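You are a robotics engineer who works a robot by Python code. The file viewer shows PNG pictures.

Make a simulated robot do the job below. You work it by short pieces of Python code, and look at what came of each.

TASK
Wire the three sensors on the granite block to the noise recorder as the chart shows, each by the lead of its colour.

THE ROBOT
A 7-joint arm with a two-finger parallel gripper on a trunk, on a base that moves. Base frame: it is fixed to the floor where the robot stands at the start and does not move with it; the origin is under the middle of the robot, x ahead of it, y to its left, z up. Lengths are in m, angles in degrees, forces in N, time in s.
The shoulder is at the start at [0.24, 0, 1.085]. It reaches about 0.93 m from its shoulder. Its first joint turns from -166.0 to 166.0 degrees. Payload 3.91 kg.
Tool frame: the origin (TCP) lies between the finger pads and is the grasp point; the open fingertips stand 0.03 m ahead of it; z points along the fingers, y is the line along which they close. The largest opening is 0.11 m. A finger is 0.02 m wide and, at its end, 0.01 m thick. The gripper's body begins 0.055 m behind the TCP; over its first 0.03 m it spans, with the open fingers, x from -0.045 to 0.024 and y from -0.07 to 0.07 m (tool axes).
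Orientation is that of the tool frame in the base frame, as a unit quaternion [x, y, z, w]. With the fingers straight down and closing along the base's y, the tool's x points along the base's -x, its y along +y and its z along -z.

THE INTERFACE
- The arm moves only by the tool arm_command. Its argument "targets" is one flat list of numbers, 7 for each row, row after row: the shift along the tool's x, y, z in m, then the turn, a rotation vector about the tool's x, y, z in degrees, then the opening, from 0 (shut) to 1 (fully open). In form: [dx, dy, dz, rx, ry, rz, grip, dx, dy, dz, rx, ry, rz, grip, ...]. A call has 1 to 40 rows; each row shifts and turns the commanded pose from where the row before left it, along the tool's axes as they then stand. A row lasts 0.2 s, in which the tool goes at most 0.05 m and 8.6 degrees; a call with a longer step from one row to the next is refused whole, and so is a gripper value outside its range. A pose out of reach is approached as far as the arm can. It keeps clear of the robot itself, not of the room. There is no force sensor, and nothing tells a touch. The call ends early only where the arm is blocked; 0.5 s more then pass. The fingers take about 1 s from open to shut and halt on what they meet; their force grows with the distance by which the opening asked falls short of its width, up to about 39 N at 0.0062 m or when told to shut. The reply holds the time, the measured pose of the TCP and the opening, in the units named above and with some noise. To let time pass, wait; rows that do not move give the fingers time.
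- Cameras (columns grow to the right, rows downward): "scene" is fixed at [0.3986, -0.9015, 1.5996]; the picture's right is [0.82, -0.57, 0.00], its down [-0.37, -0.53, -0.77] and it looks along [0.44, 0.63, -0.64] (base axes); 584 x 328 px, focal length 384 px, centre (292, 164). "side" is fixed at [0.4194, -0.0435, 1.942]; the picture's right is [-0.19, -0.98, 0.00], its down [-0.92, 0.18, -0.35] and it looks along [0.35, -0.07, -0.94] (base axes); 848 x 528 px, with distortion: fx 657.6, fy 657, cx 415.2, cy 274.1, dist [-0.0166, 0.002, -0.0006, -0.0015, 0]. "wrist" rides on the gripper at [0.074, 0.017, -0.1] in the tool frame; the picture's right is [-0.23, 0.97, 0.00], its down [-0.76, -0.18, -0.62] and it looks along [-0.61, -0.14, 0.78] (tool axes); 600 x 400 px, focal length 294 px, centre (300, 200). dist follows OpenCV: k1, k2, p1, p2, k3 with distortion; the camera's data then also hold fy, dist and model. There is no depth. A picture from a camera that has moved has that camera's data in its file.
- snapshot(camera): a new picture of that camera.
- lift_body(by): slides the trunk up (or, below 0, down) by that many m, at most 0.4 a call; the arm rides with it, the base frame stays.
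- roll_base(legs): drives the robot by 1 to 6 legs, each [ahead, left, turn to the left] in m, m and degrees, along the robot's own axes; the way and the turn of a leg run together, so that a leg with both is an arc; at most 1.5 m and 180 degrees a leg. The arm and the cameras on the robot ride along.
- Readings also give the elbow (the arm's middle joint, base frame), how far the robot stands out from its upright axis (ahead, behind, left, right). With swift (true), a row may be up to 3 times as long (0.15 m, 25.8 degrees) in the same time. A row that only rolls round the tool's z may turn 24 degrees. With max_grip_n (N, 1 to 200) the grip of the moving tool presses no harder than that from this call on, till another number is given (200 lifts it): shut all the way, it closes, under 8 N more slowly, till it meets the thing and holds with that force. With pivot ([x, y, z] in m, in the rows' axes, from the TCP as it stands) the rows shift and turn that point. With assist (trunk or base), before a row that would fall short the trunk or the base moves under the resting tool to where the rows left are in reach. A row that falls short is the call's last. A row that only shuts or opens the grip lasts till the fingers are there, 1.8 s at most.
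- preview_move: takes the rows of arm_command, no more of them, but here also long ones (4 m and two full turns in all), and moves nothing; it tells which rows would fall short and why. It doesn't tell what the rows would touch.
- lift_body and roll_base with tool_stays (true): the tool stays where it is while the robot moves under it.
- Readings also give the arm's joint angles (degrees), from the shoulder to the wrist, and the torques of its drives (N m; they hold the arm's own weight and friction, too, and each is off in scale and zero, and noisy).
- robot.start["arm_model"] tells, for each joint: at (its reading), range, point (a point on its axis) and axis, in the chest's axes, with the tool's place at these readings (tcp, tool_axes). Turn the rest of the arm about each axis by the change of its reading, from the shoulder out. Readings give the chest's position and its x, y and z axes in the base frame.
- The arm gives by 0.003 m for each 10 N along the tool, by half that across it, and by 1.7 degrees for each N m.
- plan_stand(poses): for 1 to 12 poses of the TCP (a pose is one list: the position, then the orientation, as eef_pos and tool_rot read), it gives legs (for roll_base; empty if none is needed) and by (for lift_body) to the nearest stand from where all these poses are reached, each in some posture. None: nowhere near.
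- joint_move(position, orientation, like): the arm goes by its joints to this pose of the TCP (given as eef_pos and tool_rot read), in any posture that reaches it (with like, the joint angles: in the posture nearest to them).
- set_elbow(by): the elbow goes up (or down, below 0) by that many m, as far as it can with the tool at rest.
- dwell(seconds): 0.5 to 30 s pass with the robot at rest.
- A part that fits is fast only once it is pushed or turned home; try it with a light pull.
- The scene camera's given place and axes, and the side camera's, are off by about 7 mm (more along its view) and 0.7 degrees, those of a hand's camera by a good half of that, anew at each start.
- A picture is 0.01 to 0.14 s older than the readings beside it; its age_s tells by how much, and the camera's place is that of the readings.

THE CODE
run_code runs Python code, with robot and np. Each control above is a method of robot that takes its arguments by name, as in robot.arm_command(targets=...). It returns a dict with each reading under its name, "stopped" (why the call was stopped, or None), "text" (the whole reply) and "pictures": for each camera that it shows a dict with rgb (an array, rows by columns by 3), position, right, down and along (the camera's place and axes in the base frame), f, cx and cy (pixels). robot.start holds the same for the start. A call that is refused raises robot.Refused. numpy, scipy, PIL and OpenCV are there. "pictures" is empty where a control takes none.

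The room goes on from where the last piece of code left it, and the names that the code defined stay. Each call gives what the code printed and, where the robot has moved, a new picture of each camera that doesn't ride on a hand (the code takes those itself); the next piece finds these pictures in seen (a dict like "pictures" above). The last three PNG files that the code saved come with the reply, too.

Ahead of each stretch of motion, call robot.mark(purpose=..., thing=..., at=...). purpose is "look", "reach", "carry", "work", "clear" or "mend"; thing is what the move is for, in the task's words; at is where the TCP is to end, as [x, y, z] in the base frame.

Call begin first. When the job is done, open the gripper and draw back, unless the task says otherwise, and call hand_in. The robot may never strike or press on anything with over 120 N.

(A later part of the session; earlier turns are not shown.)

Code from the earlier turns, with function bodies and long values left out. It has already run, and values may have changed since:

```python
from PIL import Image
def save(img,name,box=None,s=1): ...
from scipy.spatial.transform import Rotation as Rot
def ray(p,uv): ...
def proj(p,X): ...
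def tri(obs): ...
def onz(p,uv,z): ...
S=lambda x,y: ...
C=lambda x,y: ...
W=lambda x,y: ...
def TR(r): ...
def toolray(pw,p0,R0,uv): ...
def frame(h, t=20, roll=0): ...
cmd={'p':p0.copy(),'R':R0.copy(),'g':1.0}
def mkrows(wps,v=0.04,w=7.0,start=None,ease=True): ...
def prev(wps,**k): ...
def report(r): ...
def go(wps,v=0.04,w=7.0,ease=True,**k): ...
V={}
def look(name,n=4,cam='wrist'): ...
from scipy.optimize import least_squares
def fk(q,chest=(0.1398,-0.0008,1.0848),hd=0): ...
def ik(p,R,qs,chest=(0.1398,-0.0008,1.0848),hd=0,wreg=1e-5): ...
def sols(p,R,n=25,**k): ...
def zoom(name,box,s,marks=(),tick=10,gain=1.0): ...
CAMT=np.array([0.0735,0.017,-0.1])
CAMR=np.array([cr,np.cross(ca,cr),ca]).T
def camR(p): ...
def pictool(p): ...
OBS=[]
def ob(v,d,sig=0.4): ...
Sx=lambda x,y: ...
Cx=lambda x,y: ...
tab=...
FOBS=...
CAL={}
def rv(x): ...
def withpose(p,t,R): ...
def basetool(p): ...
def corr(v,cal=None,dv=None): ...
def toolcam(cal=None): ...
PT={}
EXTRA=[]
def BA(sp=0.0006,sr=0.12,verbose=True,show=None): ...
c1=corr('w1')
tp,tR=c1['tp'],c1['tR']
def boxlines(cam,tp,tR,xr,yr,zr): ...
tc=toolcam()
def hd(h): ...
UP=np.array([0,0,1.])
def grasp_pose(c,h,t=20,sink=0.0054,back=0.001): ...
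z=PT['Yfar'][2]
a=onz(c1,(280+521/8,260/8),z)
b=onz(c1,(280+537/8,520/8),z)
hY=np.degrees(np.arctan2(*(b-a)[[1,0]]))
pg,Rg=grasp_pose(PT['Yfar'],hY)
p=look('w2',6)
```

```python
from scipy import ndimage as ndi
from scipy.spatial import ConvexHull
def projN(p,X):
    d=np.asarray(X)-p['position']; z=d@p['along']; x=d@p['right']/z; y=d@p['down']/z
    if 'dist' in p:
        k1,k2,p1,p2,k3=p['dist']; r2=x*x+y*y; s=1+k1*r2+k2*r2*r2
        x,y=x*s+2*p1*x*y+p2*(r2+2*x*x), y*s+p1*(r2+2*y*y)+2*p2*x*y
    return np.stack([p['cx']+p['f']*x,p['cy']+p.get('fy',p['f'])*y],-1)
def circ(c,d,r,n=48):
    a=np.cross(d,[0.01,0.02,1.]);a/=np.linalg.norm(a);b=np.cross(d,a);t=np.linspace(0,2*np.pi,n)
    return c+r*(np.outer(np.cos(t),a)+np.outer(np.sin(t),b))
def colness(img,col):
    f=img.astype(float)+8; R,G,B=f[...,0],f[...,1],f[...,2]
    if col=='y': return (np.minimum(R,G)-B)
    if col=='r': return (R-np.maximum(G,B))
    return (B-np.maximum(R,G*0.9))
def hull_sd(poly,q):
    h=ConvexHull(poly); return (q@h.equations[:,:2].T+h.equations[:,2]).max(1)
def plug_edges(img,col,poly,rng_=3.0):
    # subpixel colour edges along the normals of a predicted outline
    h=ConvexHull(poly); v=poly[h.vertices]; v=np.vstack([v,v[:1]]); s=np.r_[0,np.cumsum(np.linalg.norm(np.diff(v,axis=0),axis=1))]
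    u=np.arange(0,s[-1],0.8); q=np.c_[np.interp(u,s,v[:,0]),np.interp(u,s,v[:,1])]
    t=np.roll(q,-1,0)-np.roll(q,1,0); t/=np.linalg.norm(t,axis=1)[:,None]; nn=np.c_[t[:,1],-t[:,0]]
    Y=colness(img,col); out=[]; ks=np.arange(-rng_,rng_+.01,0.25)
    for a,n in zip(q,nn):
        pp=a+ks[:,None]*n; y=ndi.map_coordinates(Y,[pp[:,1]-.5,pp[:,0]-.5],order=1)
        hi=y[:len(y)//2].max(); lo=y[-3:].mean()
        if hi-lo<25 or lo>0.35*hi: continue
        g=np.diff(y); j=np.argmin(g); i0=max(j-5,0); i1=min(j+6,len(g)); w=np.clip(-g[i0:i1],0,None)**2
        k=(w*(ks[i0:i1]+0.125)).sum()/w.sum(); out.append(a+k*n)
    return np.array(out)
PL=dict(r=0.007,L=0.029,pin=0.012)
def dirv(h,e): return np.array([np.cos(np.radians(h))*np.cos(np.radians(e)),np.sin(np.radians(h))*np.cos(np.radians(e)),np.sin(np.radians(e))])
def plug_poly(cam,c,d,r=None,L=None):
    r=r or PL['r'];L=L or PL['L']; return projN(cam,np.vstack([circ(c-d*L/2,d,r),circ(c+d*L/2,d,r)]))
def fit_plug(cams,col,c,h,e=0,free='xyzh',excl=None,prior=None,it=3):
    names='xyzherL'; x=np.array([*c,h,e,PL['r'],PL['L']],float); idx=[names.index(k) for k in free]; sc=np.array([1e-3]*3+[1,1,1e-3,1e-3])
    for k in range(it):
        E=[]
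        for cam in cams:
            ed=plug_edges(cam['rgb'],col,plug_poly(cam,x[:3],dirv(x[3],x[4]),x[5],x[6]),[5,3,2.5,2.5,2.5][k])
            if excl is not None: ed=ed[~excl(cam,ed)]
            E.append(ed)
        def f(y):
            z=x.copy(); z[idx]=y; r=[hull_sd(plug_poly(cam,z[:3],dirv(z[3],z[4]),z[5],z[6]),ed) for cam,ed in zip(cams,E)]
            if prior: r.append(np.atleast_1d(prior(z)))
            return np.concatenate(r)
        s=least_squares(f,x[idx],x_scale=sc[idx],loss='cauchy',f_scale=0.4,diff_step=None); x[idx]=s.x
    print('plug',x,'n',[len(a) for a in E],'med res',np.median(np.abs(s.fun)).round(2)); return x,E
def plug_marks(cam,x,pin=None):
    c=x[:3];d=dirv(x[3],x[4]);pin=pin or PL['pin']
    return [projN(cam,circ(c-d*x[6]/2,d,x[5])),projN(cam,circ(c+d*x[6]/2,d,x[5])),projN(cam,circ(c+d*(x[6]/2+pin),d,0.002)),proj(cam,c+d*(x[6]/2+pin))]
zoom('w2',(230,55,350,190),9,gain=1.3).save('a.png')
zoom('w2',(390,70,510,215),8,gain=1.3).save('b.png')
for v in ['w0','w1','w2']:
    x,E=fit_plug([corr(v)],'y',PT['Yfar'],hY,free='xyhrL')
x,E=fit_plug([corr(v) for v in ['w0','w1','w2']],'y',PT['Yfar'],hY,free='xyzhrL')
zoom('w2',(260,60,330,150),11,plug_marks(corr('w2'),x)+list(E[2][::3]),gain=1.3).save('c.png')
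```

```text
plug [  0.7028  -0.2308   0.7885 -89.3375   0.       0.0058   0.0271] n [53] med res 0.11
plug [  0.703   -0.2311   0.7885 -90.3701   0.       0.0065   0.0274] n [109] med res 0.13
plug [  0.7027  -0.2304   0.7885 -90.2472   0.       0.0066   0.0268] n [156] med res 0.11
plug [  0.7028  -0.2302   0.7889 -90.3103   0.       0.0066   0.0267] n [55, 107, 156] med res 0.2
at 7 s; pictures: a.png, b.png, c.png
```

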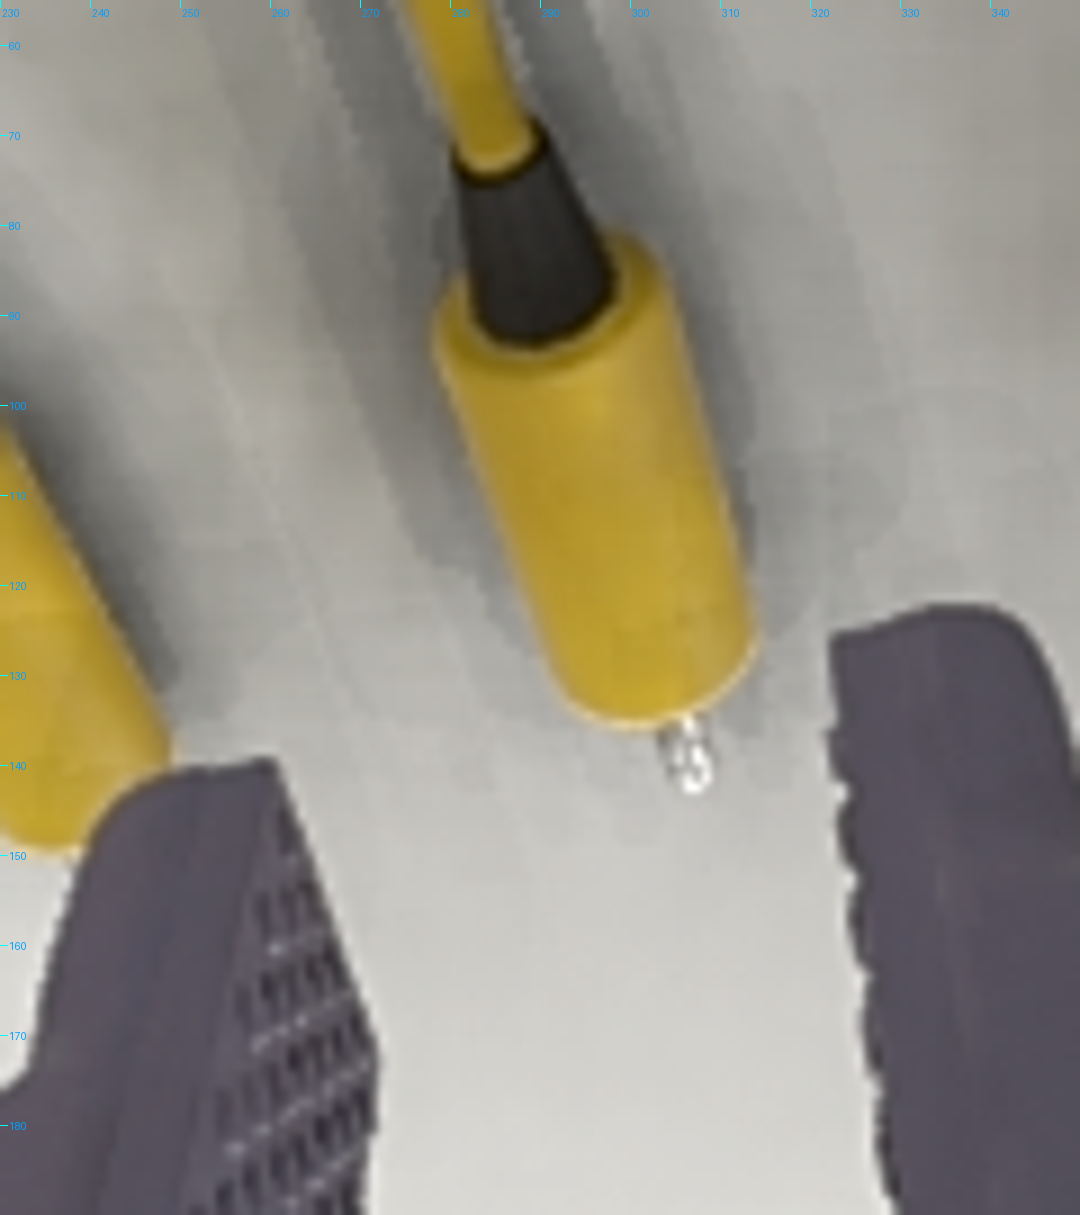

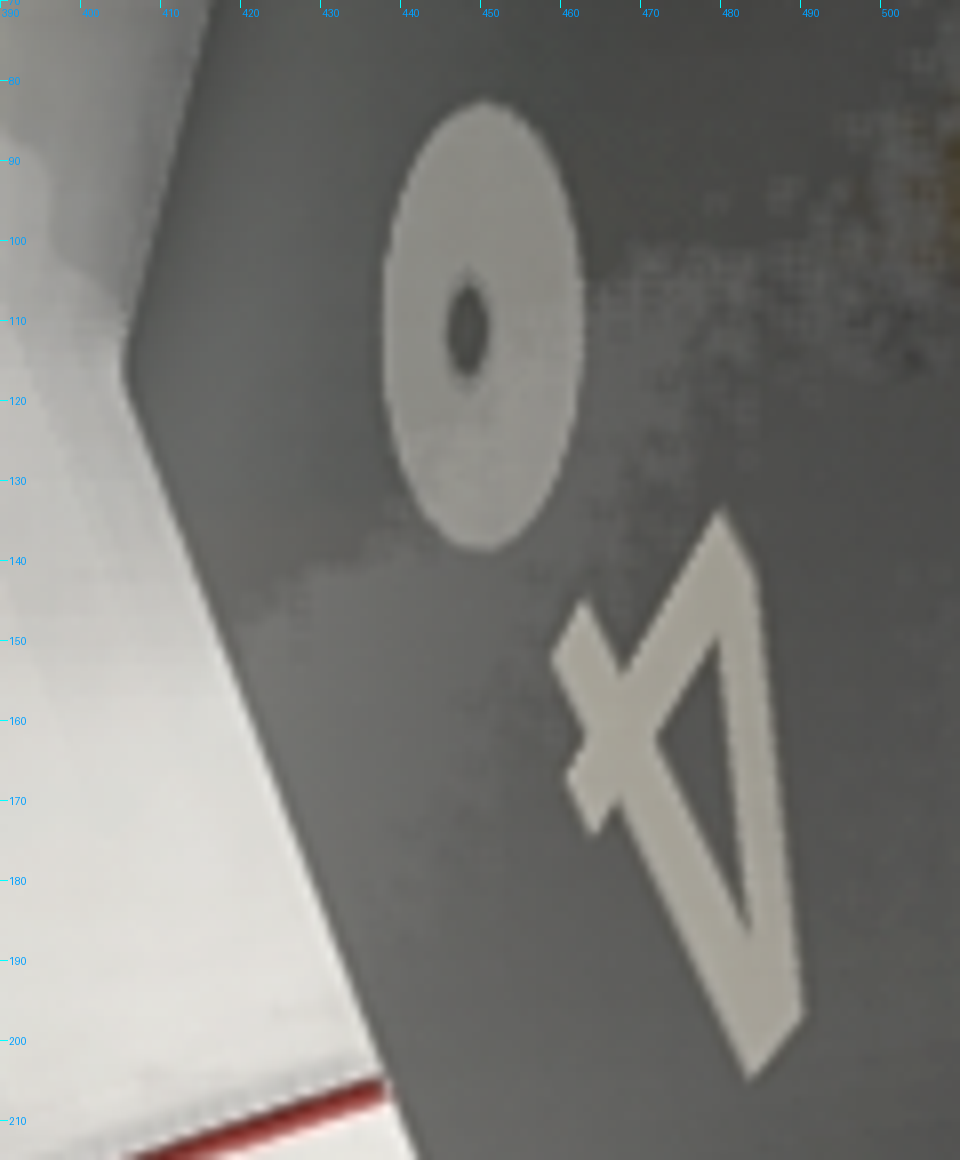

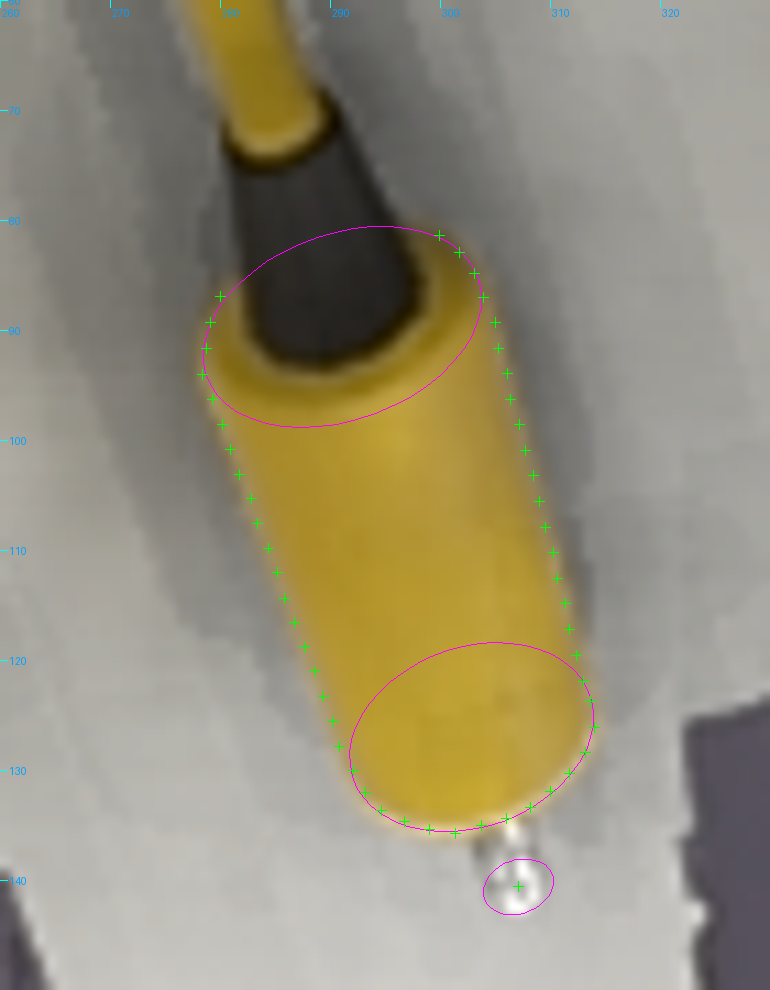

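```python
_pe=plug_edges
def plug_edges(img,col,poly,rng_=3.0):
    e=_pe(img,col,poly,rng_); h=ConvexHull(poly); j=(e@h.equations[:,:2].T+h.equations[:,2]).argmax(1); return e+0.6*h.equations[j,:2]
PL.update(r=0.007,L=0.028)
for v in ['w0','w1','w2']:
    x,E=fit_plug([corr(v)],'y',PT['Yfar'],-90.3,free='xyhrL'); ob(v,{'Yfar':proj(corr(v),x[:3])},0.3)
    if v!='w2':
        x,E=fit_plug([corr(v)],'y',PT['Ynear'],-90,free='xyhrL'); ob(v,{'Ynear':proj(corr(v),x[:3])},0.3)
ob('w2',dict(ch4=(448.5,111.4))); ob('w2',dict(rec_bfr=(405.4,116.3)),0.8)
FOBS+=[((1,-1),0.0272,(260.7,139.2)),((-1,-1),0.0272,(272.2,172.8)),((1,1),0.0272,(322.2,125.7))]
BA(show=['Yfar','Ynear','ch4','ch3','rec_bfr','rec_tfr'])
x,E=fit_plug([corr('w2')],'y',PT['Yfar'],-90.3,free='xyzh')
c2=corr('w2'); print(c2['tp']-cmd['p'],Rot.from_matrix(c2['tR']@cmd['R'].T).as_rotvec(degrees=True))
print('tip',c2['tp']+c2['tR']@[CAL['fa'],0,CAL['fz']])
```

```text
plug [  0.7028  -0.2307   0.7885 -89.4828   0.       0.0069   0.0288] n [59] med res 0.11
plug [  0.663   -0.2304   0.7885 -89.7466   0.       0.0071   0.029 ] n [62] med res 0.13
plug [  0.703   -0.2312   0.7885 -90.3214   0.       0.007    0.0278] n [114] med res 0.13
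plug [  0.6632  -0.2308   0.7885 -90.4837   0.       0.007    0.0277] n [110] med res 0.11
plug [  0.7027  -0.2304   0.7885 -90.2856   0.       0.0069   0.027 ] n [160] med res 0.13
cost 34.74353773787452 dof 80
wrist [2.2536 0.5997 6.829 ] [-0.4443 -0.0585  0.0226] sd [0.5 1.4 1.7] [0.15 0.16 0.11]
side [ 1.86   -0.7324 -8.1143] [-0.175   0.4208 -0.3987] sd [4.9 4.6 5.1] [0.22 0.24 0.22]
scene [ 1.984   2.0859 -2.9678] [-0.3992  0.3829 -0.3092] sd [4.5 4.2 5.7] [0.2  0.23 0.23]
finger 0.009665399869390405 0.02960719960895918 0.0010395824113080341 sd 0.0021048536523375484
w0 [0.11 0.08 0.  ] [ 0.04 -0.02  0.02]
w1 [-0.35 -0.01 -0.11] [-0.01  0.02 -0.08]
w2 [ 0.24 -0.02  0.1 ] [-0.01  0.03  0.05]
Yfar [ 0.703  -0.2309  0.7874] [0.5 1.1 2.2]
Ynear [ 0.663  -0.2305  0.7874] [0.6 1.1 2.2]
ch4 [ 0.7681 -0.2188  0.824 ] [0.7 1.3 2.2]
ch3 [ 0.7766 -0.1485  0.8239] [1.1 1.2 2.2]
rec_bfr [ 0.7645 -0.2611  0.7812] [0.7 1.3 2.3]
rec_tfr [ 0.7642 -0.2611  0.8982] [1.  1.2 2.4]
finger resid [-0.25  0.05  0.1  -0.    0.05  0.1  -0.1   0.   -0.05 -0.1   0.25 -0.15  0.05  0.05]
plug [  0.7029  -0.2311   0.7868 -90.2786   0.       0.007    0.028 ] n [161] med res 0.16
[ 0.001  -0.0007 -0.0007] [ 0.1197 -0.0706  0.2313]
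tip [ 0.7011 -0.2176  0.8165]
at 7 s; pictures: none, as the robot has not moved
```

```python
cY=np.array([0.7029,-0.2310,0.7871])
pg,Rg=grasp_pose(cY,-90.4); bias=c2['tp']-cmd['p']; pg=pg-bias*[0.7,0.7,1]; print(pg)
r=go([(pg,Rg,cmd['g'])],v=0.012)
r=go([(pg,Rg,0.0)])
p=look('w3',6); zoom('w3',(220,70,400,260),6,gain=1.3).save('a.png')
```

```text
[ 0.7022 -0.2194  0.8134]
t 8.2 stopped None p [ 0.7029 -0.219   0.8141] err mm [0.6569 0.4115 0.6668] rot err [ 0.05  0.01 -0.01] grip 0.0274
  q [-35.7, 77.3, 92.1, 105.4, -84.4, -72.8, 21.6] tau [0.35, 16.05, -9.02, 2.04, -0.11, 0.55, 0.01] elbow [0.5475, 0.174, 1.0038] trunk [-0.6, 0.082]
t 9.0 stopped None p [ 0.7029 -0.2189  0.8141] err mm [0.6569 0.5115 0.6668] rot err [ 0.05  0.01 -0.01] grip 0.0123
  q [-35.7, 77.3, 92.1, 105.4, -84.4, -72.8, 21.6] tau [0.84, 15.75, -8.99, 1.75, -0.2, 0.51, 0.06] elbow [0.5475, 0.174, 1.0038] trunk [-0.6, 0.082]
w3 cam in measured tool [ 0.072   0.0169 -0.0984] in cmd tool [ 0.0721  0.0175 -0.0992] age 0.021
at 9 s; pictures: scene, side, a.png
```

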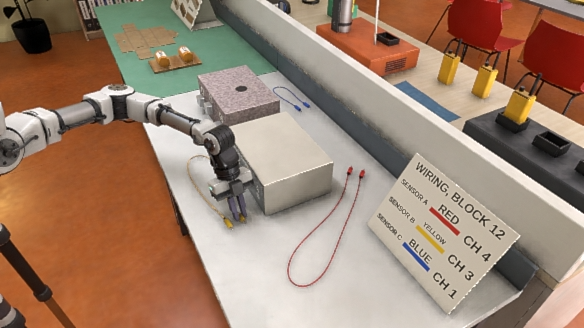

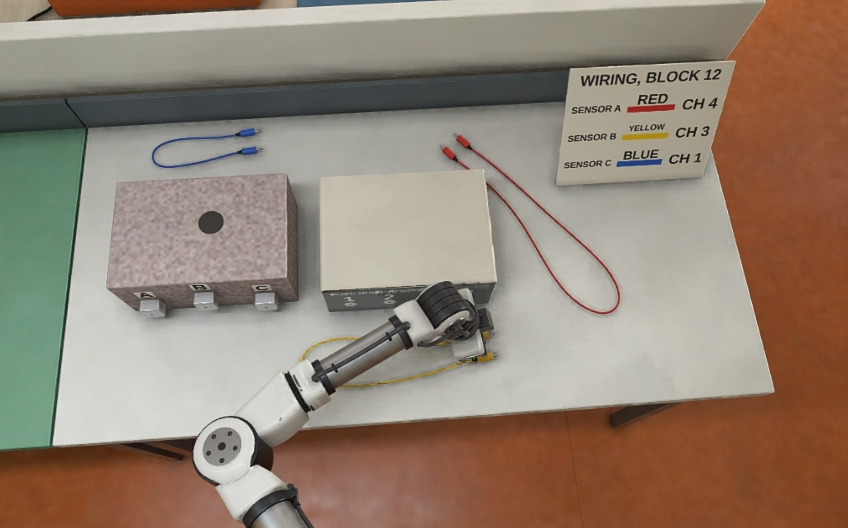

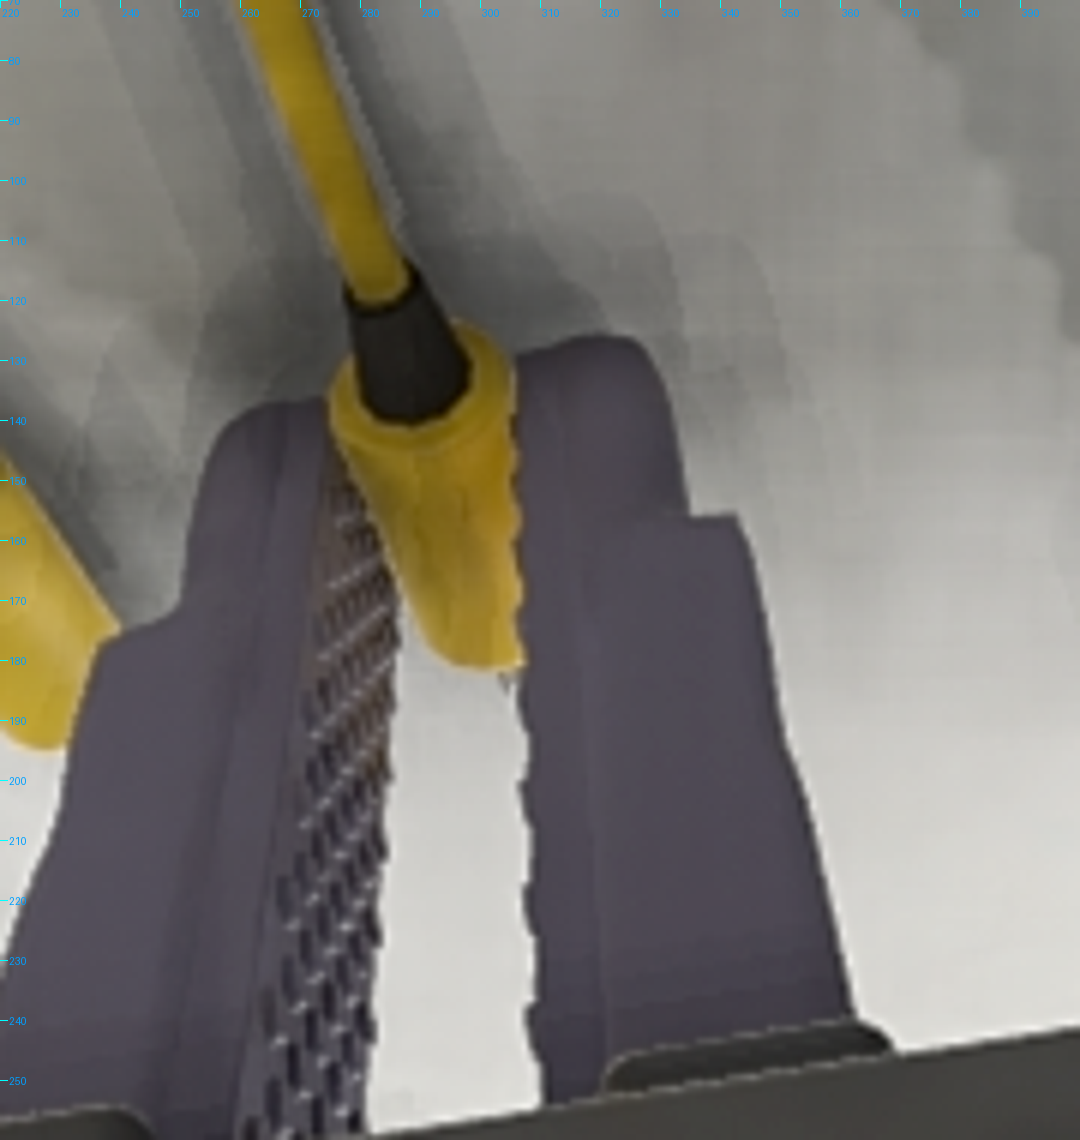

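```python
c3=corr('w3')
def exF(cam,ed): return (ed[:,0]>302.5)&(ed[:,1]>128)
x,E=fit_plug([c3],'y',cY,-90.4,free='xyh',excl=exF); print('in tool',c3['tR'].T@(x[:3]-c3['tp']),c3['tR'].T@dirv(x[3],x[4]))
x2,E=fit_plug([c3],'y',cY,-90.4,free='xyzhe',excl=exF); print('in tool',c3['tR'].T@(x2[:3]-c3['tp']),c3['tR'].T@dirv(x2[3],x2[4]))
zoom('w3',(255,105,325,200),11,plug_marks(c3,x)+list(E[0][::3]),gain=1.3).save('a.png')
sd,sc_=corr('side0'),corr('scene0')
for n,a,b,h_ in [('A',(140,311),(134,226),(152.25,314.75)),('B',(193.75,303.9),(170,263),(205.6,307.25)),('C',(255.25,304.1),(222,360),(266.4,307.6))]:
    X,e=tri([(sd,a),(sc_,Cx(*b))]); o,d=ray(sd,h_); nn=hd(-7.1); H=o+d*((X-o)@nn)/(d@nn); print(n,X,e,H,(PT['blk_tfr']-X)@nn)
print(np.degrees(np.arctan2(*(PT['ch1']-PT['ch4'])[:2])),np.degrees(np.arctan2(*(PT['blk_tfl']-PT['blk_tfr'])[:2])))
```

```text
plug [  0.7028  -0.231    0.7871 -90.6156   0.       0.007    0.028 ] n [91] med res 0.16
in tool [-0.0015 -0.0001  0.0286] [-0.9404 -0.0052  0.3402]
plug [  0.7029  -0.2307   0.7874 -91.0076  -1.345    0.007    0.028 ] n [91] med res 0.14
in tool [-0.0014 -0.0001  0.0282] [-0.9321 -0.012   0.3621]
A [0.8409 0.3526 0.8516] [0.0013, 0.0013] [0.8395 0.3419 0.8229] 0.02209849851477685
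B [0.8282 0.2537 0.8731] [0.0008, 0.0008] [0.8266 0.2405 0.8491] 0.022446677071274502
C [0.8174 0.1545 0.849 ] [0.0008, 0.0008] [0.8156 0.1403 0.8236] 0.020912801302554133
7.089680562227993 7.257023687964911
at 9 s; pictures: a.png
```

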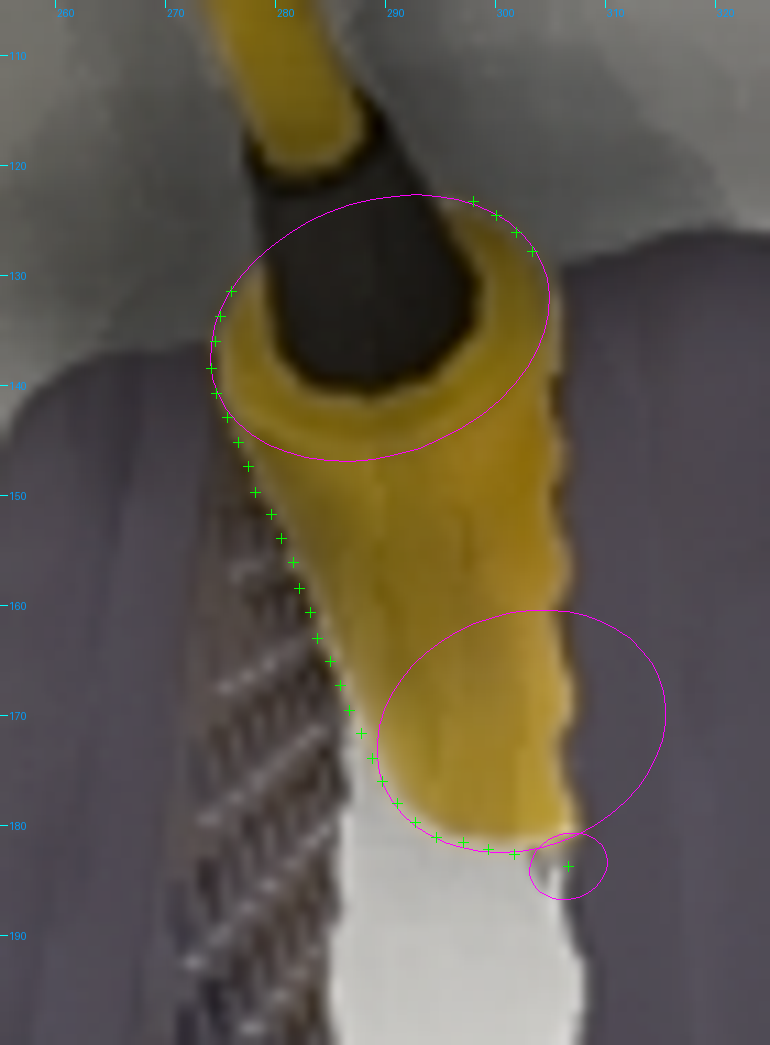

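```python
H0=-7.15; N=hd(H0); LAT=hd(H0+90)
HOLD=dict(c=np.array([-0.0015,0,0.0285]),d=np.array([-0.9397,0,0.342]))
def tipT(): return HOLD['c']+HOLD['d']*(0.014+PL['pin'])
def tip_pose(tip,h=H0,t=20):
    R=frame(h,t); return np.array(tip)-R@tipT(),R
PT['sB']=np.array([0.8266,0.2405,0.8491]); PT['sA']=np.array([0.8395,0.3419,0.8229]); PT['sC']=np.array([0.8156,0.1403,0.8236])
p1,R1=tip_pose(PT['sB']-N*0.075-LAT*0.085+UP*0.02); print(p1)
wps=[(cmd['p']+[-0.004,0.008,0.05],cmd['R'],0),(np.array([0.69,-0.12,0.91]),frame(-70),0),(p1,R1,0)]
prev(wps)
robot.mark(purpose='carry',thing='yellow lead, first plug to sensor B',at=[float(a) for a in tip_pose(PT['sB']+N*0.012)[0]])
r=go(wps,v=0.032,w=6.5)
p=look('w4',6); save(p['rgb'],'a.png',None,2.5)
```

```text
[0.7047 0.1701 0.8954]
15 every row is in reach
t 12.7 stopped None p [0.7044 0.1702 0.8943] err mm [-0.3353  0.0791 -1.0677] rot err [ 0.09 -0.19 -0.05] grip 0.0124
  q [-82.9, 83.4, 86.3, 117.7, -76.5, -78.5, -27.6] tau [0.67, 14.77, -8.62, 0.9, 0.22, 0.52, 0.02] elbow [0.3214, 0.3498, 1.0505] trunk [-0.6, 0.082]
w4 cam in measured tool [ 0.072   0.0145 -0.0994] in cmd tool [ 0.073   0.0145 -0.0983] age 0.017
at 13 s; pictures: scene, side, a.png
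```

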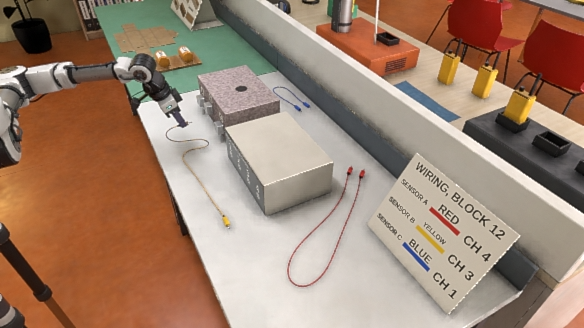

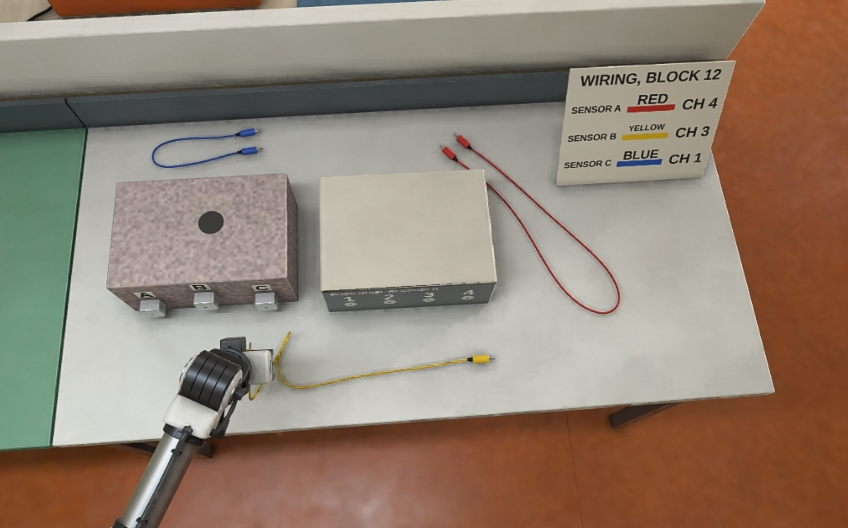

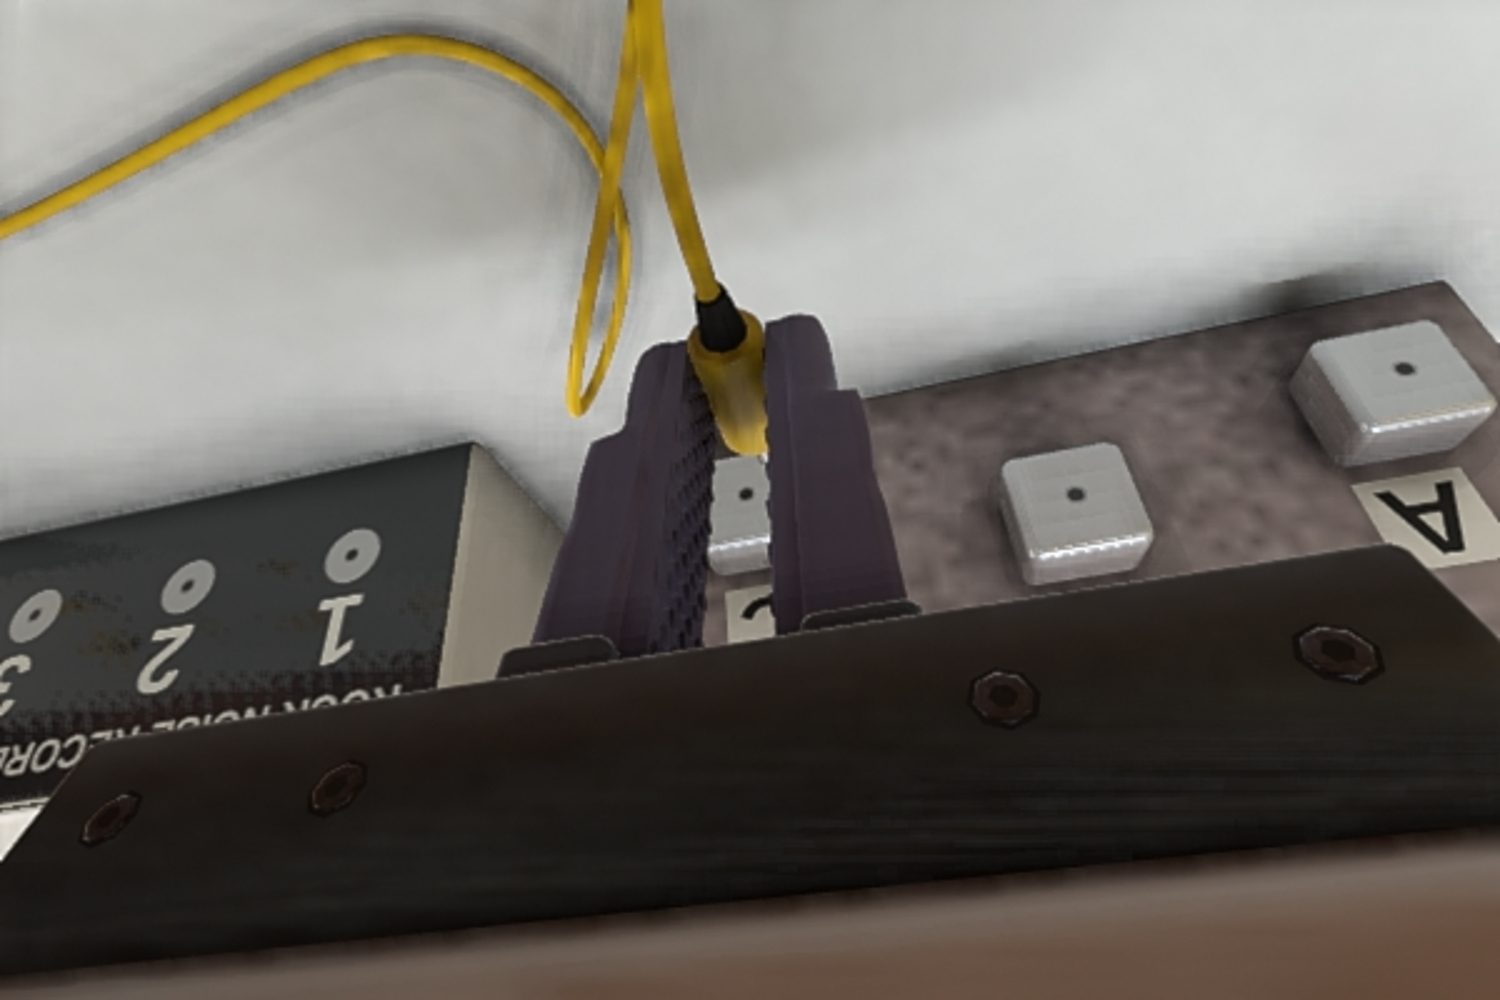

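```python
def dot(v,uv,rad=5):
    g=V[v]['rgb'].astype(float).mean(2); uv=np.array(uv,float)
    yy,xx=np.mgrid[:g.shape[0],:g.shape[1]]+0.5
    for i in range(3):
        rr=np.hypot(xx-uv[0],yy-uv[1]); m=rr<rad; bg=np.median(g[(rr>=rad-1)&(rr<rad+0.5)]); lo=g[m].min()
        w=np.clip((bg-g)/(bg-lo)-0.3,0,0.5)*m; uv=np.array([(w*xx).sum(),(w*yy).sum()])/w.sum()
    return uv
d4={k:dot('w4',np.array(uv)/2.5,rad) for k,uv,rad in [('ch1',(352,555),4.5),('ch2',(187,586),4.5),('ch3',(35,615),4.5),('sC',(746,493),6),('sB',(1075,494),6),('sA',(1405,368),6.5)]}
print(d4); ob('w4',d4,0.25)
ob('w0',{k:dot('w0',uv,2.8) for k,uv in dict(ch4=(317.1,206.6),ch3=(354.9,203.6),ch2=(393.1,200.5),ch1=(432.1,197.4)).items()},0.25)
ob('w0',{'sC':dot('w0',(590,195.5),3.5)},0.3)
ob('side0',{k:dot('side0',uv,2.5) for k,uv in dict(sA=(152.25,314.75),sB=(205.6,307.25),sC=(266.4,307.6)).items()},0.3)
ob('w4',dict(blk_bfl=(1445/2.5,281/2.5),rec_bfl=(474/2.5,442/2.5)),0.6)
ob('side0',dict(rec_bfl=Sx(836,707),blk_bfl=(120+128/8,270+327/8)),0.7)
full=V['w3']
print([ (k,proj(c3,PT[k])) for k in ['ch4']])
ob('w3',{'ch4':dot('w3',proj(c3,PT['ch4']),7)},0.6)
EXTRA.append(lambda X:np.array([X['rec_bfl'][2]-X['rec_bfr'][2],X['blk_bfl'][2]-X['rec_bfr'][2],X['Yfar'][2]-0.007-X['rec_bfr'][2]])/0.0006)
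EXTRA.append(lambda X:np.array([np.cross(X['sB']-X['sC'],X['sA']-X['sC'])[2]/0.2])/0.0003)
for mix in [0,1,0.5]:
    CAL['mix']=mix; print('MIX',mix); BA(show=['sA','sB','sC','ch1','ch2','ch3','ch4','rec_bfr'])
im=Image.new('RGB',(1400,700)); im.paste(zoom('w4',(395,165,465,235),10,[d4['sB']]),(0,0)); im.paste(zoom('w3',(420,120,490,190),10,[OBS[-1][2]]),(700,0)); im.save('a.png')
```

```text
, 'sA': array([561.8937, 147.6166])}
[('ch4', array([477.5981, 175.8414]))]
MIX 0
cost 7913.231418106429 dof 99
wrist [ 12.0671 -17.9532  35.8492] [-0.0834 -3.8465  0.503 ] sd [0.3 1.2 1.3] [0.14 0.12 0.09]
side [-36.5818  46.2489 -70.1993] [1.8095 3.3229 0.1738] sd [4.5 4.5 2.7] [0.2  0.19 0.13]
scene [  3.4656  23.6838 -95.9887] [-1.624   2.0162 -0.494 ] sd [4.6 4.3 5.2] [0.19 0.21 0.19]
finger 0.009068127785789562 0.059284280244101734 -0.00014833022879971072 sd 0.0017845875261828692
w0 [ 5.14  1.86 -8.52] [-1.56  0.01 -0.95]
w1 [ 1.71 -3.9   4.31] [-1.03 -0.51  0.2 ]
w2 [ 1.58 -5.88  0.45] [-0.59  0.03  0.2 ]
w3 [-2.69  0.73 -3.04] [ 0.11  0.23 -0.04]
w4 [-5.15  7.03  6.82] [ 2.2   0.76 -0.33]
sA [0.847  0.3321 0.8072] [1.7 1.1 2. ]
sB [0.8228 0.2346 0.8319] [1.3 0.7 1.9]
sC [0.7987 0.1459 0.8181] [1.1 0.7 1.9]
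ch1 [ 0.8127 -0.0441  0.7711] [0.8 0.8 1.8]
ch2 [ 0.7958 -0.1172  0.7725] [0.7 0.9 1.8]
ch3 [ 0.7798 -0.1898  0.7735] [0.7 0.9 1.8]
ch4 [ 0.7774 -0.262   0.7725] [0.5 1.  1.8]
rec_bfr [ 0.7668 -0.3023  0.7333] [0.6 1.1 1.8]
  resid side0 Yfar [-2.0578 -0.6538]
  resid scene0 Yfar [-1.2391 -1.6673]
  resid side0 Ynear [-1.5691 -2.0064]
  resid scene0 Bfar [ 0.1678 -1.7442]
  resid scene0 Bnear [-0.3235 -1.7183]
  resid side0 rec_tfr [-1.4052 -0.5216]
  resid scene0 rec_tfl [-1.6366 -0.1289]
  resid side0 rec_bfr [-2.0069  0.4511]
  resid side0 ch4 [ 1.6771 -2.9175]
  resid side0 ch3 [4.8594 0.1235]
  resid side0 ch2 [ 6.4215 -2.4769]
  resid side0 ch1 [ 7.5212 -5.6284]
  resid scene0 ch1 [ 3.2382 -0.4387]
  resid w0 rec_bfr [2.362  0.0546]
  resid w0 rec_tfr [-1.4183  0.2067]
  resid w1 ch4 [1.2805 0.2349]
  resid w1 rec_bfr [0.2114 1.0241]
  resid w1 chart_bl [3.2197 1.0216]
  resid side0 chart_bl [0.5705 4.2339]
  resid scene0 chart_bl [-0.4107  3.6747]
  resid w0 Yfar [ 1.8349 -2.1131]
  resid w0 Ynear [ 0.5939 -2.7345]
  resid w1 Yfar [-1.4059 -0.228 ]
  resid w1 Ynear [0.9959 0.7234]
  resid w2 Yfar [1.549  1.1147]
  resid w2 ch4 [-1.4875 -1.2756]
  resid w2 rec_bfr [0.0814 1.9473]
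  resid w4 ch1 [-2.4638 -0.8726]
  resid w4 ch2 [-0.5025 -1.0939]
  resid w4 ch3 [ 0.9062 -1.1268]
  resid w4 sC [1.3913 3.4449]
  resid w4 sA [ 0.703  -0.5883]
  resid w0 ch4 [-0.555   1.4821]
  resid w0 ch3 [-0.4364 -0.9041]
  resid w0 ch2 [1.9711 1.4285]
  resid w0 ch1 [5.1977 3.9325]
  resid w0 sC [-8.2381 -3.7909]
  resid side0 sA [ 3.3394 -3.4324]
  resid side0 sB [0.7585 2.0609]
  resid side0 sC [-8.3355  7.6898]
  resid w4 blk_bfl [-1.7471 -4.625 ]
  resid side0 rec_bfl [-0.3321 -1.6097]
  resid side0 blk_bfl [-2.439  -8.4554]
finger resid [-0.2   3.15  0.6   1.35 -0.05 -3.4   2.05 -3.3  -1.15  1.    0.5  -0.2  -5.1   0.4 ]
MIX 1
cost 7776.621015999337 dof 99
wrist [ 11.7982 -16.9781  34.1032] [-0.1787 -3.7428  0.5258] sd [0.3 1.2 1.3] [0.14 0.12 0.09]
side [-36.0364  44.6166 -73.7205] [1.738  3.2411 0.1341] sd [4.5 4.5 2.7] [0.2  0.2  0.13]
scene [  2.9756  22.888  -95.4802] [-1.5337  1.9623 -0.5149] sd [4.6 4.3 5.2] [0.19 0.21 0.19]
finger 0.00909684478321865 0.05742373975732644 -9.152849775043096e-05 sd 0.001782734313115401
w0 [ 4.89  1.81 -8.26] [-1.59  0.04 -0.94]
w1 [ 1.92 -3.98  4.35] [-1.03 -0.54  0.21]
w2 [ 2.06 -5.01 -0.02] [-0.51  0.03  0.23]
w3 [-3.31  0.42 -2.94] [ 0.1   0.24 -0.07]
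w4 [-4.99  6.6   6.88] [ 2.17  0.69 -0.33]
sA [0.846  0.3341 0.8096] [1.7 1.1 2. ]
sB [0.8221 0.2366 0.8341] [1.3 0.7 1.9]
sC [0.7984 0.1473 0.8201] [1.1 0.7 1.9]
ch1 [ 0.8117 -0.0429  0.7741] [0.8 0.8 1.8]
ch2 [ 0.7948 -0.1159  0.7756] [0.7 0.9 1.8]
ch3 [ 0.7787 -0.1885  0.7767] [0.7 0.9 1.8]
ch4 [ 0.7765 -0.2604  0.7756] [0.5 1.  1.8]
rec_bfr [ 0.766  -0.3008  0.7366] [0.6 1.1 1.8]
  resid side0 Yfar [-2.0697 -0.7247]
  resid scene0 Yfar [-1.2697 -1.6957]
  resid side0 Ynear [-1.6352 -2.0786]
  resid scene0 Ynear [-0.4062 -1.5655]
  resid scene0 Bfar [ 0.1578 -1.7156]
  resid scene0 Bnear [-0.3342 -1.6941]
  resid side0 rec_tfr [-1.496  -0.4172]
  resid scene0 rec_tfl [-1.6052 -0.1017]
  resid side0 rec_bfr [-1.9771  0.4206]
  resid side0 ch4 [ 1.6625 -2.8643]
  resid side0 ch3 [4.9448 0.2234]
  resid side0 ch2 [ 6.5308 -2.4375]
  resid side0 ch1 [ 7.6425 -5.6453]
  resid scene0 ch1 [ 3.2552 -0.3771]
  resid w0 rec_bfr [2.235  0.0872]
  resid w0 rec_tfr [-1.4762  0.2721]
  resid w1 ch4 [1.2518 0.2612]
  resid w1 rec_bfr [0.2306 0.9702]
  resid w1 chart_bl [3.1418 0.9276]
  resid side0 chart_bl [0.7109 4.1443]
  resid scene0 chart_bl [-0.4132  3.4668]
  resid w0 Yfar [ 1.7561 -2.0837]
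  resid w0 Ynear [ 0.5455 -2.7474]
  resid w1 Yfar [-1.3396 -0.1966]
  resid w1 Ynear [0.9957 0.713 ]
  resid w2 Yfar [1.4867 1.072 ]
  resid w2 ch4 [-1.3533 -1.4102]
  resid w2 rec_bfr [0.002  1.8679]
  resid w4 ch1 [-2.5127 -0.8025]
  resid w4 ch2 [-0.5031 -1.0748]
  resid w4 ch3 [ 0.9504 -1.1642]
  resid w4 sC [1.4006 3.4307]
  resid w4 sA [ 0.6924 -0.5665]
  resid w0 ch4 [-0.6013  1.4771]
  resid w0 ch3 [-0.4832 -0.9498]
  resid w0 ch2 [1.9983 1.417 ]
  resid w0 ch1 [5.3009 3.952 ]
  resid w0 sC [-8.1813 -3.8155]
  resid side0 sA [ 3.2775 -3.345 ]
  resid side0 sB [0.6398 2.0446]
  resid side0 sC [-8.2394  7.5486]
  resid w4 blk_bfl [-1.6582 -4.5797]
  resid side0 rec_bfl [-0.4149 -1.5678]
  resid side0 blk_bfl [-2.2036 -8.4098]
  resid w3 ch4 [-1.4996 -0.9121]
finger resid [-0.2   3.1   0.65  1.35 -0.1  -3.35  2.   -3.25 -1.15  1.    0.5  -0.15 -4.9   0.4 ]
MIX 0.5
cost 7842.3486133428805 dof 99
wrist [ 11.9325 -17.4597  34.9702] [-0.1309 -3.7946  0.5143] sd [0.3 1.2 1.3] [0.14 0.12 0.09]
side [-36.3128  45.4315 -71.959 ] [1.7737 3.2821 0.1536] sd [4.5 4.5 2.7] [0.2  0.2  0.13]
scene [  3.2234  23.2824 -95.7288] [-1.5787  1.9889 -0.5047] sd [4.6 4.3 5.2] [0.19 0.21 0.19]
finger 0.00908240275742134 0.05834524174803475 -0.00012018064873668581 sd 0.0017836660085330548
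w0 [ 5.02  1.83 -8.39] [-1.57  0.03 -0.94]
w1 [ 1.82 -3.94  4.33] [-1.03 -0.53  0.2 ]
w2 [ 1.81 -5.44  0.22] [-0.55  0.03  0.22]
w3 [-3.    0.58 -2.99] [ 0.1   0.24 -0.06]
w4 [-5.07  6.81  6.85] [ 2.18  0.72 -0.33]
sA [0.8465 0.3331 0.8084] [1.7 1.1 2. ]
sB [0.8224 0.2356 0.833 ] [1.3 0.7 1.9]
sC [0.7985 0.1466 0.8191] [1.1 0.7 1.9]
ch1 [ 0.8122 -0.0435  0.7726] [0.8 0.8 1.8]
ch2 [ 0.7953 -0.1166  0.774 ] [0.7 0.9 1.8]
ch3 [ 0.7792 -0.1891  0.7751] [0.7 0.9 1.8]
ch4 [ 0.777  -0.2612  0.7741] [0.5 1.  1.8]
rec_bfr [ 0.7664 -0.3015  0.735 ] [0.6 1.1 1.8]
  resid side0 Yfar [-2.0636 -0.6893]
  resid scene0 Yfar [-1.2542 -1.6814]
  resid side0 Ynear [-1.6021 -2.0425]
  resid scene0 Ynear [-0.3766 -1.5415]
  resid scene0 Bfar [ 0.1628 -1.7296]
  resid scene0 Bnear [-0.3289 -1.7059]
  resid side0 rec_tfr [-1.4504 -0.4695]
  resid scene0 rec_tfl [-1.6209 -0.1154]
  resid side0 rec_bfr [-1.992   0.4357]
  resid side0 ch4 [ 1.6697 -2.8909]
  resid side0 ch3 [4.9023 0.1735]
  resid side0 ch2 [ 6.4761 -2.4572]
  resid side0 ch1 [ 7.5817 -5.6367]
  resid scene0 ch1 [ 3.2466 -0.408 ]
  resid w0 rec_bfr [2.2987 0.0709]
  resid w0 rec_tfr [-1.4472  0.2394]
  resid w1 ch4 [1.266 0.248]
  resid w1 rec_bfr [0.221  0.9971]
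  resid w1 chart_bl [3.1808 0.9746]
  resid side0 chart_bl [0.6408 4.1892]
  resid scene0 chart_bl [-0.4119  3.5709]
  resid w0 Yfar [ 1.7956 -2.0984]
  resid w0 Ynear [ 0.5697 -2.741 ]
  resid w1 Yfar [-1.3727 -0.2123]
  resid w1 Ynear [0.9958 0.7182]
  resid w2 Yfar [1.5177 1.0933]
  resid w2 ch4 [-1.4206 -1.343 ]
  resid w2 rec_bfr [0.0417 1.908 ]
  resid w4 ch1 [-2.4883 -0.8376]
  resid w4 ch2 [-0.5029 -1.0843]
  resid w4 ch3 [ 0.9283 -1.1455]
  resid w4 sC [1.3961 3.4379]
  resid w4 sA [ 0.6978 -0.5774]
  resid w0 ch4 [-0.5779  1.4797]
  resid w0 ch3 [-0.4598 -0.9268]
  resid w0 ch2 [1.9847 1.4228]
  resid w0 ch1 [5.2495 3.9422]
  resid w0 sC [-8.2101 -3.8034]
  resid side0 sA [ 3.3087 -3.3886]
  resid side0 sB [0.699  2.0529]
  resid side0 sC [-8.2876  7.6195]
  resid w4 blk_bfl [-1.7027 -4.603 ]
  resid side0 rec_bfl [-0.3732 -1.5893]
  resid side0 blk_bfl [-2.3212 -8.4338]
  resid w3 ch4 [-1.3853 -0.9857]
finger resid [-0.2   3.1   0.65  1.35 -0.05 -3.4   2.05 -3.25 -1.15  1.    0.5  -0.2  -5.    0.4 ]
at 13 s; pictures: a.png
```

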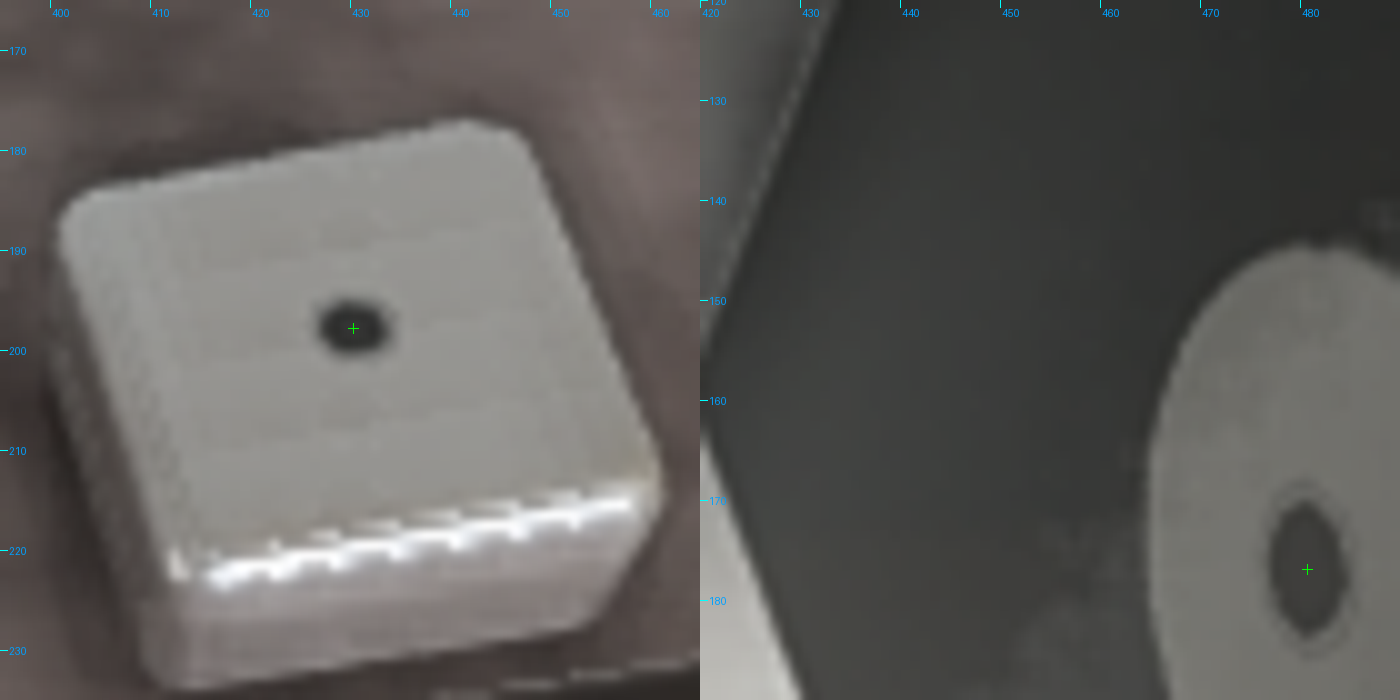

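```python
o_=[o for o in OBS if o[0]=='w0' and o[1]=='sC'][0]; OBS[:]=[o for o in OBS if not(o[0]=='w0' and o[1]=='sC')]; ob('w0',{'sB':o_[2]},0.4)
CAL.update(wrist=np.zeros(6),side=np.zeros(6),scene=np.zeros(6)); PT.clear()
for mix in [0,1,0.5]:
    CAL['mix']=mix; print('MIX',mix); BA(show=['sA','sB','sC','ch1','ch2','ch3','ch4','rec_bfr'])
```

```text
MIX 0
cost 47.96138636274909 dof 99
wrist [ 2.4954 -0.5595  8.7978] [-0.4076 -0.1463  0.0428] sd [0.3 1.2 1.3] [0.14 0.12 0.09]
side [ 1.0487 -0.0042 -0.6444] [-0.1595  0.5412 -0.4031] sd [4.4 4.5 2.6] [0.22 0.21 0.13]
scene [2.8882 2.5246 0.3671] [-0.4982  0.3714 -0.2906] sd [4.4 4.1 4.9] [0.19 0.22 0.19]
finger 0.009621597277749293 0.031495407568569715 0.0009149853199753042 sd 0.0017937384572377778
w0 [ 0.45  0.05 -0.22] [ 0.01 -0.05 -0.05]
w1 [-0.27 -0.03 -0.02] [-0.02  0.02 -0.07]
w2 [ 0.06 -0.62  0.69] [-0.03  0.02  0.03]
w3 [-0.12  0.01 -0.12] [-0.  0.  0.]
w4 [-0.13  0.62 -0.31] [0.04 0.03 0.03]
sA [0.8365 0.3353 0.8279] [1.6 1.2 1.9]
sB [0.8251 0.236  0.8496] [1.3 0.8 1.8]
sC [0.8137 0.1364 0.8273] [1.2 0.7 1.8]
ch1 [ 0.7941 -0.0109  0.8224] [0.8 0.7 1.7]
ch2 [ 0.7855 -0.0803  0.8224] [0.7 0.8 1.7]
ch3 [ 0.777  -0.15    0.8223] [0.7 0.8 1.7]
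ch4 [ 0.7683 -0.2197  0.8224] [0.5 0.8 1.7]
rec_bfr [ 0.765  -0.2625  0.7788] [0.6 0.9 1.7]
finger resid [-0.35  0.15 -0.    0.05  0.1  -0.05  0.05 -0.15  0.   -0.1   0.35 -0.15 -0.25  0.05]
MIX 1
cost 43.59895380141437 dof 99
wrist [2.0583 0.2971 7.2138] [-0.474   0.0102  0.0479] sd [0.3 1.2 1.3] [0.14 0.12 0.09]
side [ 0.8762 -0.0787 -3.7441] [-0.1732  0.4701 -0.4584] sd [4.4 4.5 2.6] [0.22 0.21 0.13]
scene [2.1779 1.3949 0.7166] [-0.4162  0.3117 -0.3318] sd [4.4 4.1 4.9] [0.19 0.22 0.19]
finger 0.009658722134958806 0.029951793596084464 0.0010013320931239146 sd 0.0017922800973992827
w0 [ 0.2  -0.12  0.02] [-0.   -0.04 -0.01]
w1 [-0.13 -0.09 -0.01] [-0.02  0.   -0.06]
w2 [0.68 0.45 0.2 ] [0.01 0.03 0.06]
w3 [-0.91 -0.38 -0.1 ] [ 0.   -0.   -0.02]
w4 [ 0.14  0.17 -0.1 ] [ 0.02 -0.    0.02]
sA [0.8353 0.3376 0.8301] [1.6 1.2 1.9]
sB [0.824  0.2381 0.8519] [1.3 0.8 1.8]
sC [0.8127 0.1383 0.8297] [1.2 0.7 1.8]
ch1 [ 0.7931 -0.0092  0.825 ] [0.8 0.7 1.7]
ch2 [ 0.7845 -0.0786  0.8251] [0.7 0.8 1.7]
ch3 [ 0.776  -0.1483  0.8251] [0.7 0.8 1.7]
ch4 [ 0.7674 -0.2179  0.8251] [0.5 0.8 1.7]
rec_bfr [ 0.7642 -0.2607  0.7818] [0.6 0.9 1.7]
finger resid [-0.3   0.05  0.05  0.    0.05  0.1  -0.1  -0.05  0.   -0.1   0.3  -0.15  0.    0.05]
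MIX 0.5
cost 42.67475218322538 dof 99
wrist [ 2.2771 -0.1258  8.0008] [-0.4405 -0.068   0.0452] sd [0.3 1.2 1.3] [0.14 0.12 0.09]
side [ 0.9588 -0.0412 -2.193 ] [-0.1663  0.5057 -0.431 ] sd [4.4 4.5 2.6] [0.22 0.21 0.13]
scene [2.5352 1.9559 0.5457] [-0.4571  0.3413 -0.3113] sd [4.4 4.1 4.9] [0.19 0.22 0.19]
finger 0.00964007499600954 0.030715998220262525 0.0009578740669194726 sd 0.0017930108444551812
w0 [ 0.33 -0.03 -0.1 ] [ 0.   -0.05 -0.03]
w1 [-0.2  -0.06 -0.01] [-0.02  0.01 -0.07]
w2 [ 0.37 -0.09  0.44] [-0.01  0.02  0.05]
w3 [-0.51 -0.19 -0.11] [ 0.    0.   -0.01]
w4 [ 0.01  0.4  -0.2 ] [0.03 0.02 0.03]
sA [0.8359 0.3364 0.829 ] [1.6 1.2 1.9]
sB [0.8246 0.2371 0.8507] [1.3 0.8 1.8]
sC [0.8132 0.1373 0.8285] [1.2 0.7 1.8]
ch1 [ 0.7936 -0.01    0.8237] [0.8 0.7 1.7]
ch2 [ 0.785  -0.0795  0.8237] [0.7 0.8 1.7]
ch3 [ 0.7765 -0.1492  0.8237] [0.7 0.8 1.7]
ch4 [ 0.7679 -0.2188  0.8237] [0.5 0.8 1.7]
rec_bfr [ 0.7646 -0.2616  0.7803] [0.6 0.9 1.7]
finger resid [-0.35  0.1   0.    0.    0.1   0.   -0.   -0.1   0.   -0.1   0.35 -0.15 -0.1   0.05]
at 13 s; pictures: none, as the robot has not moved
```

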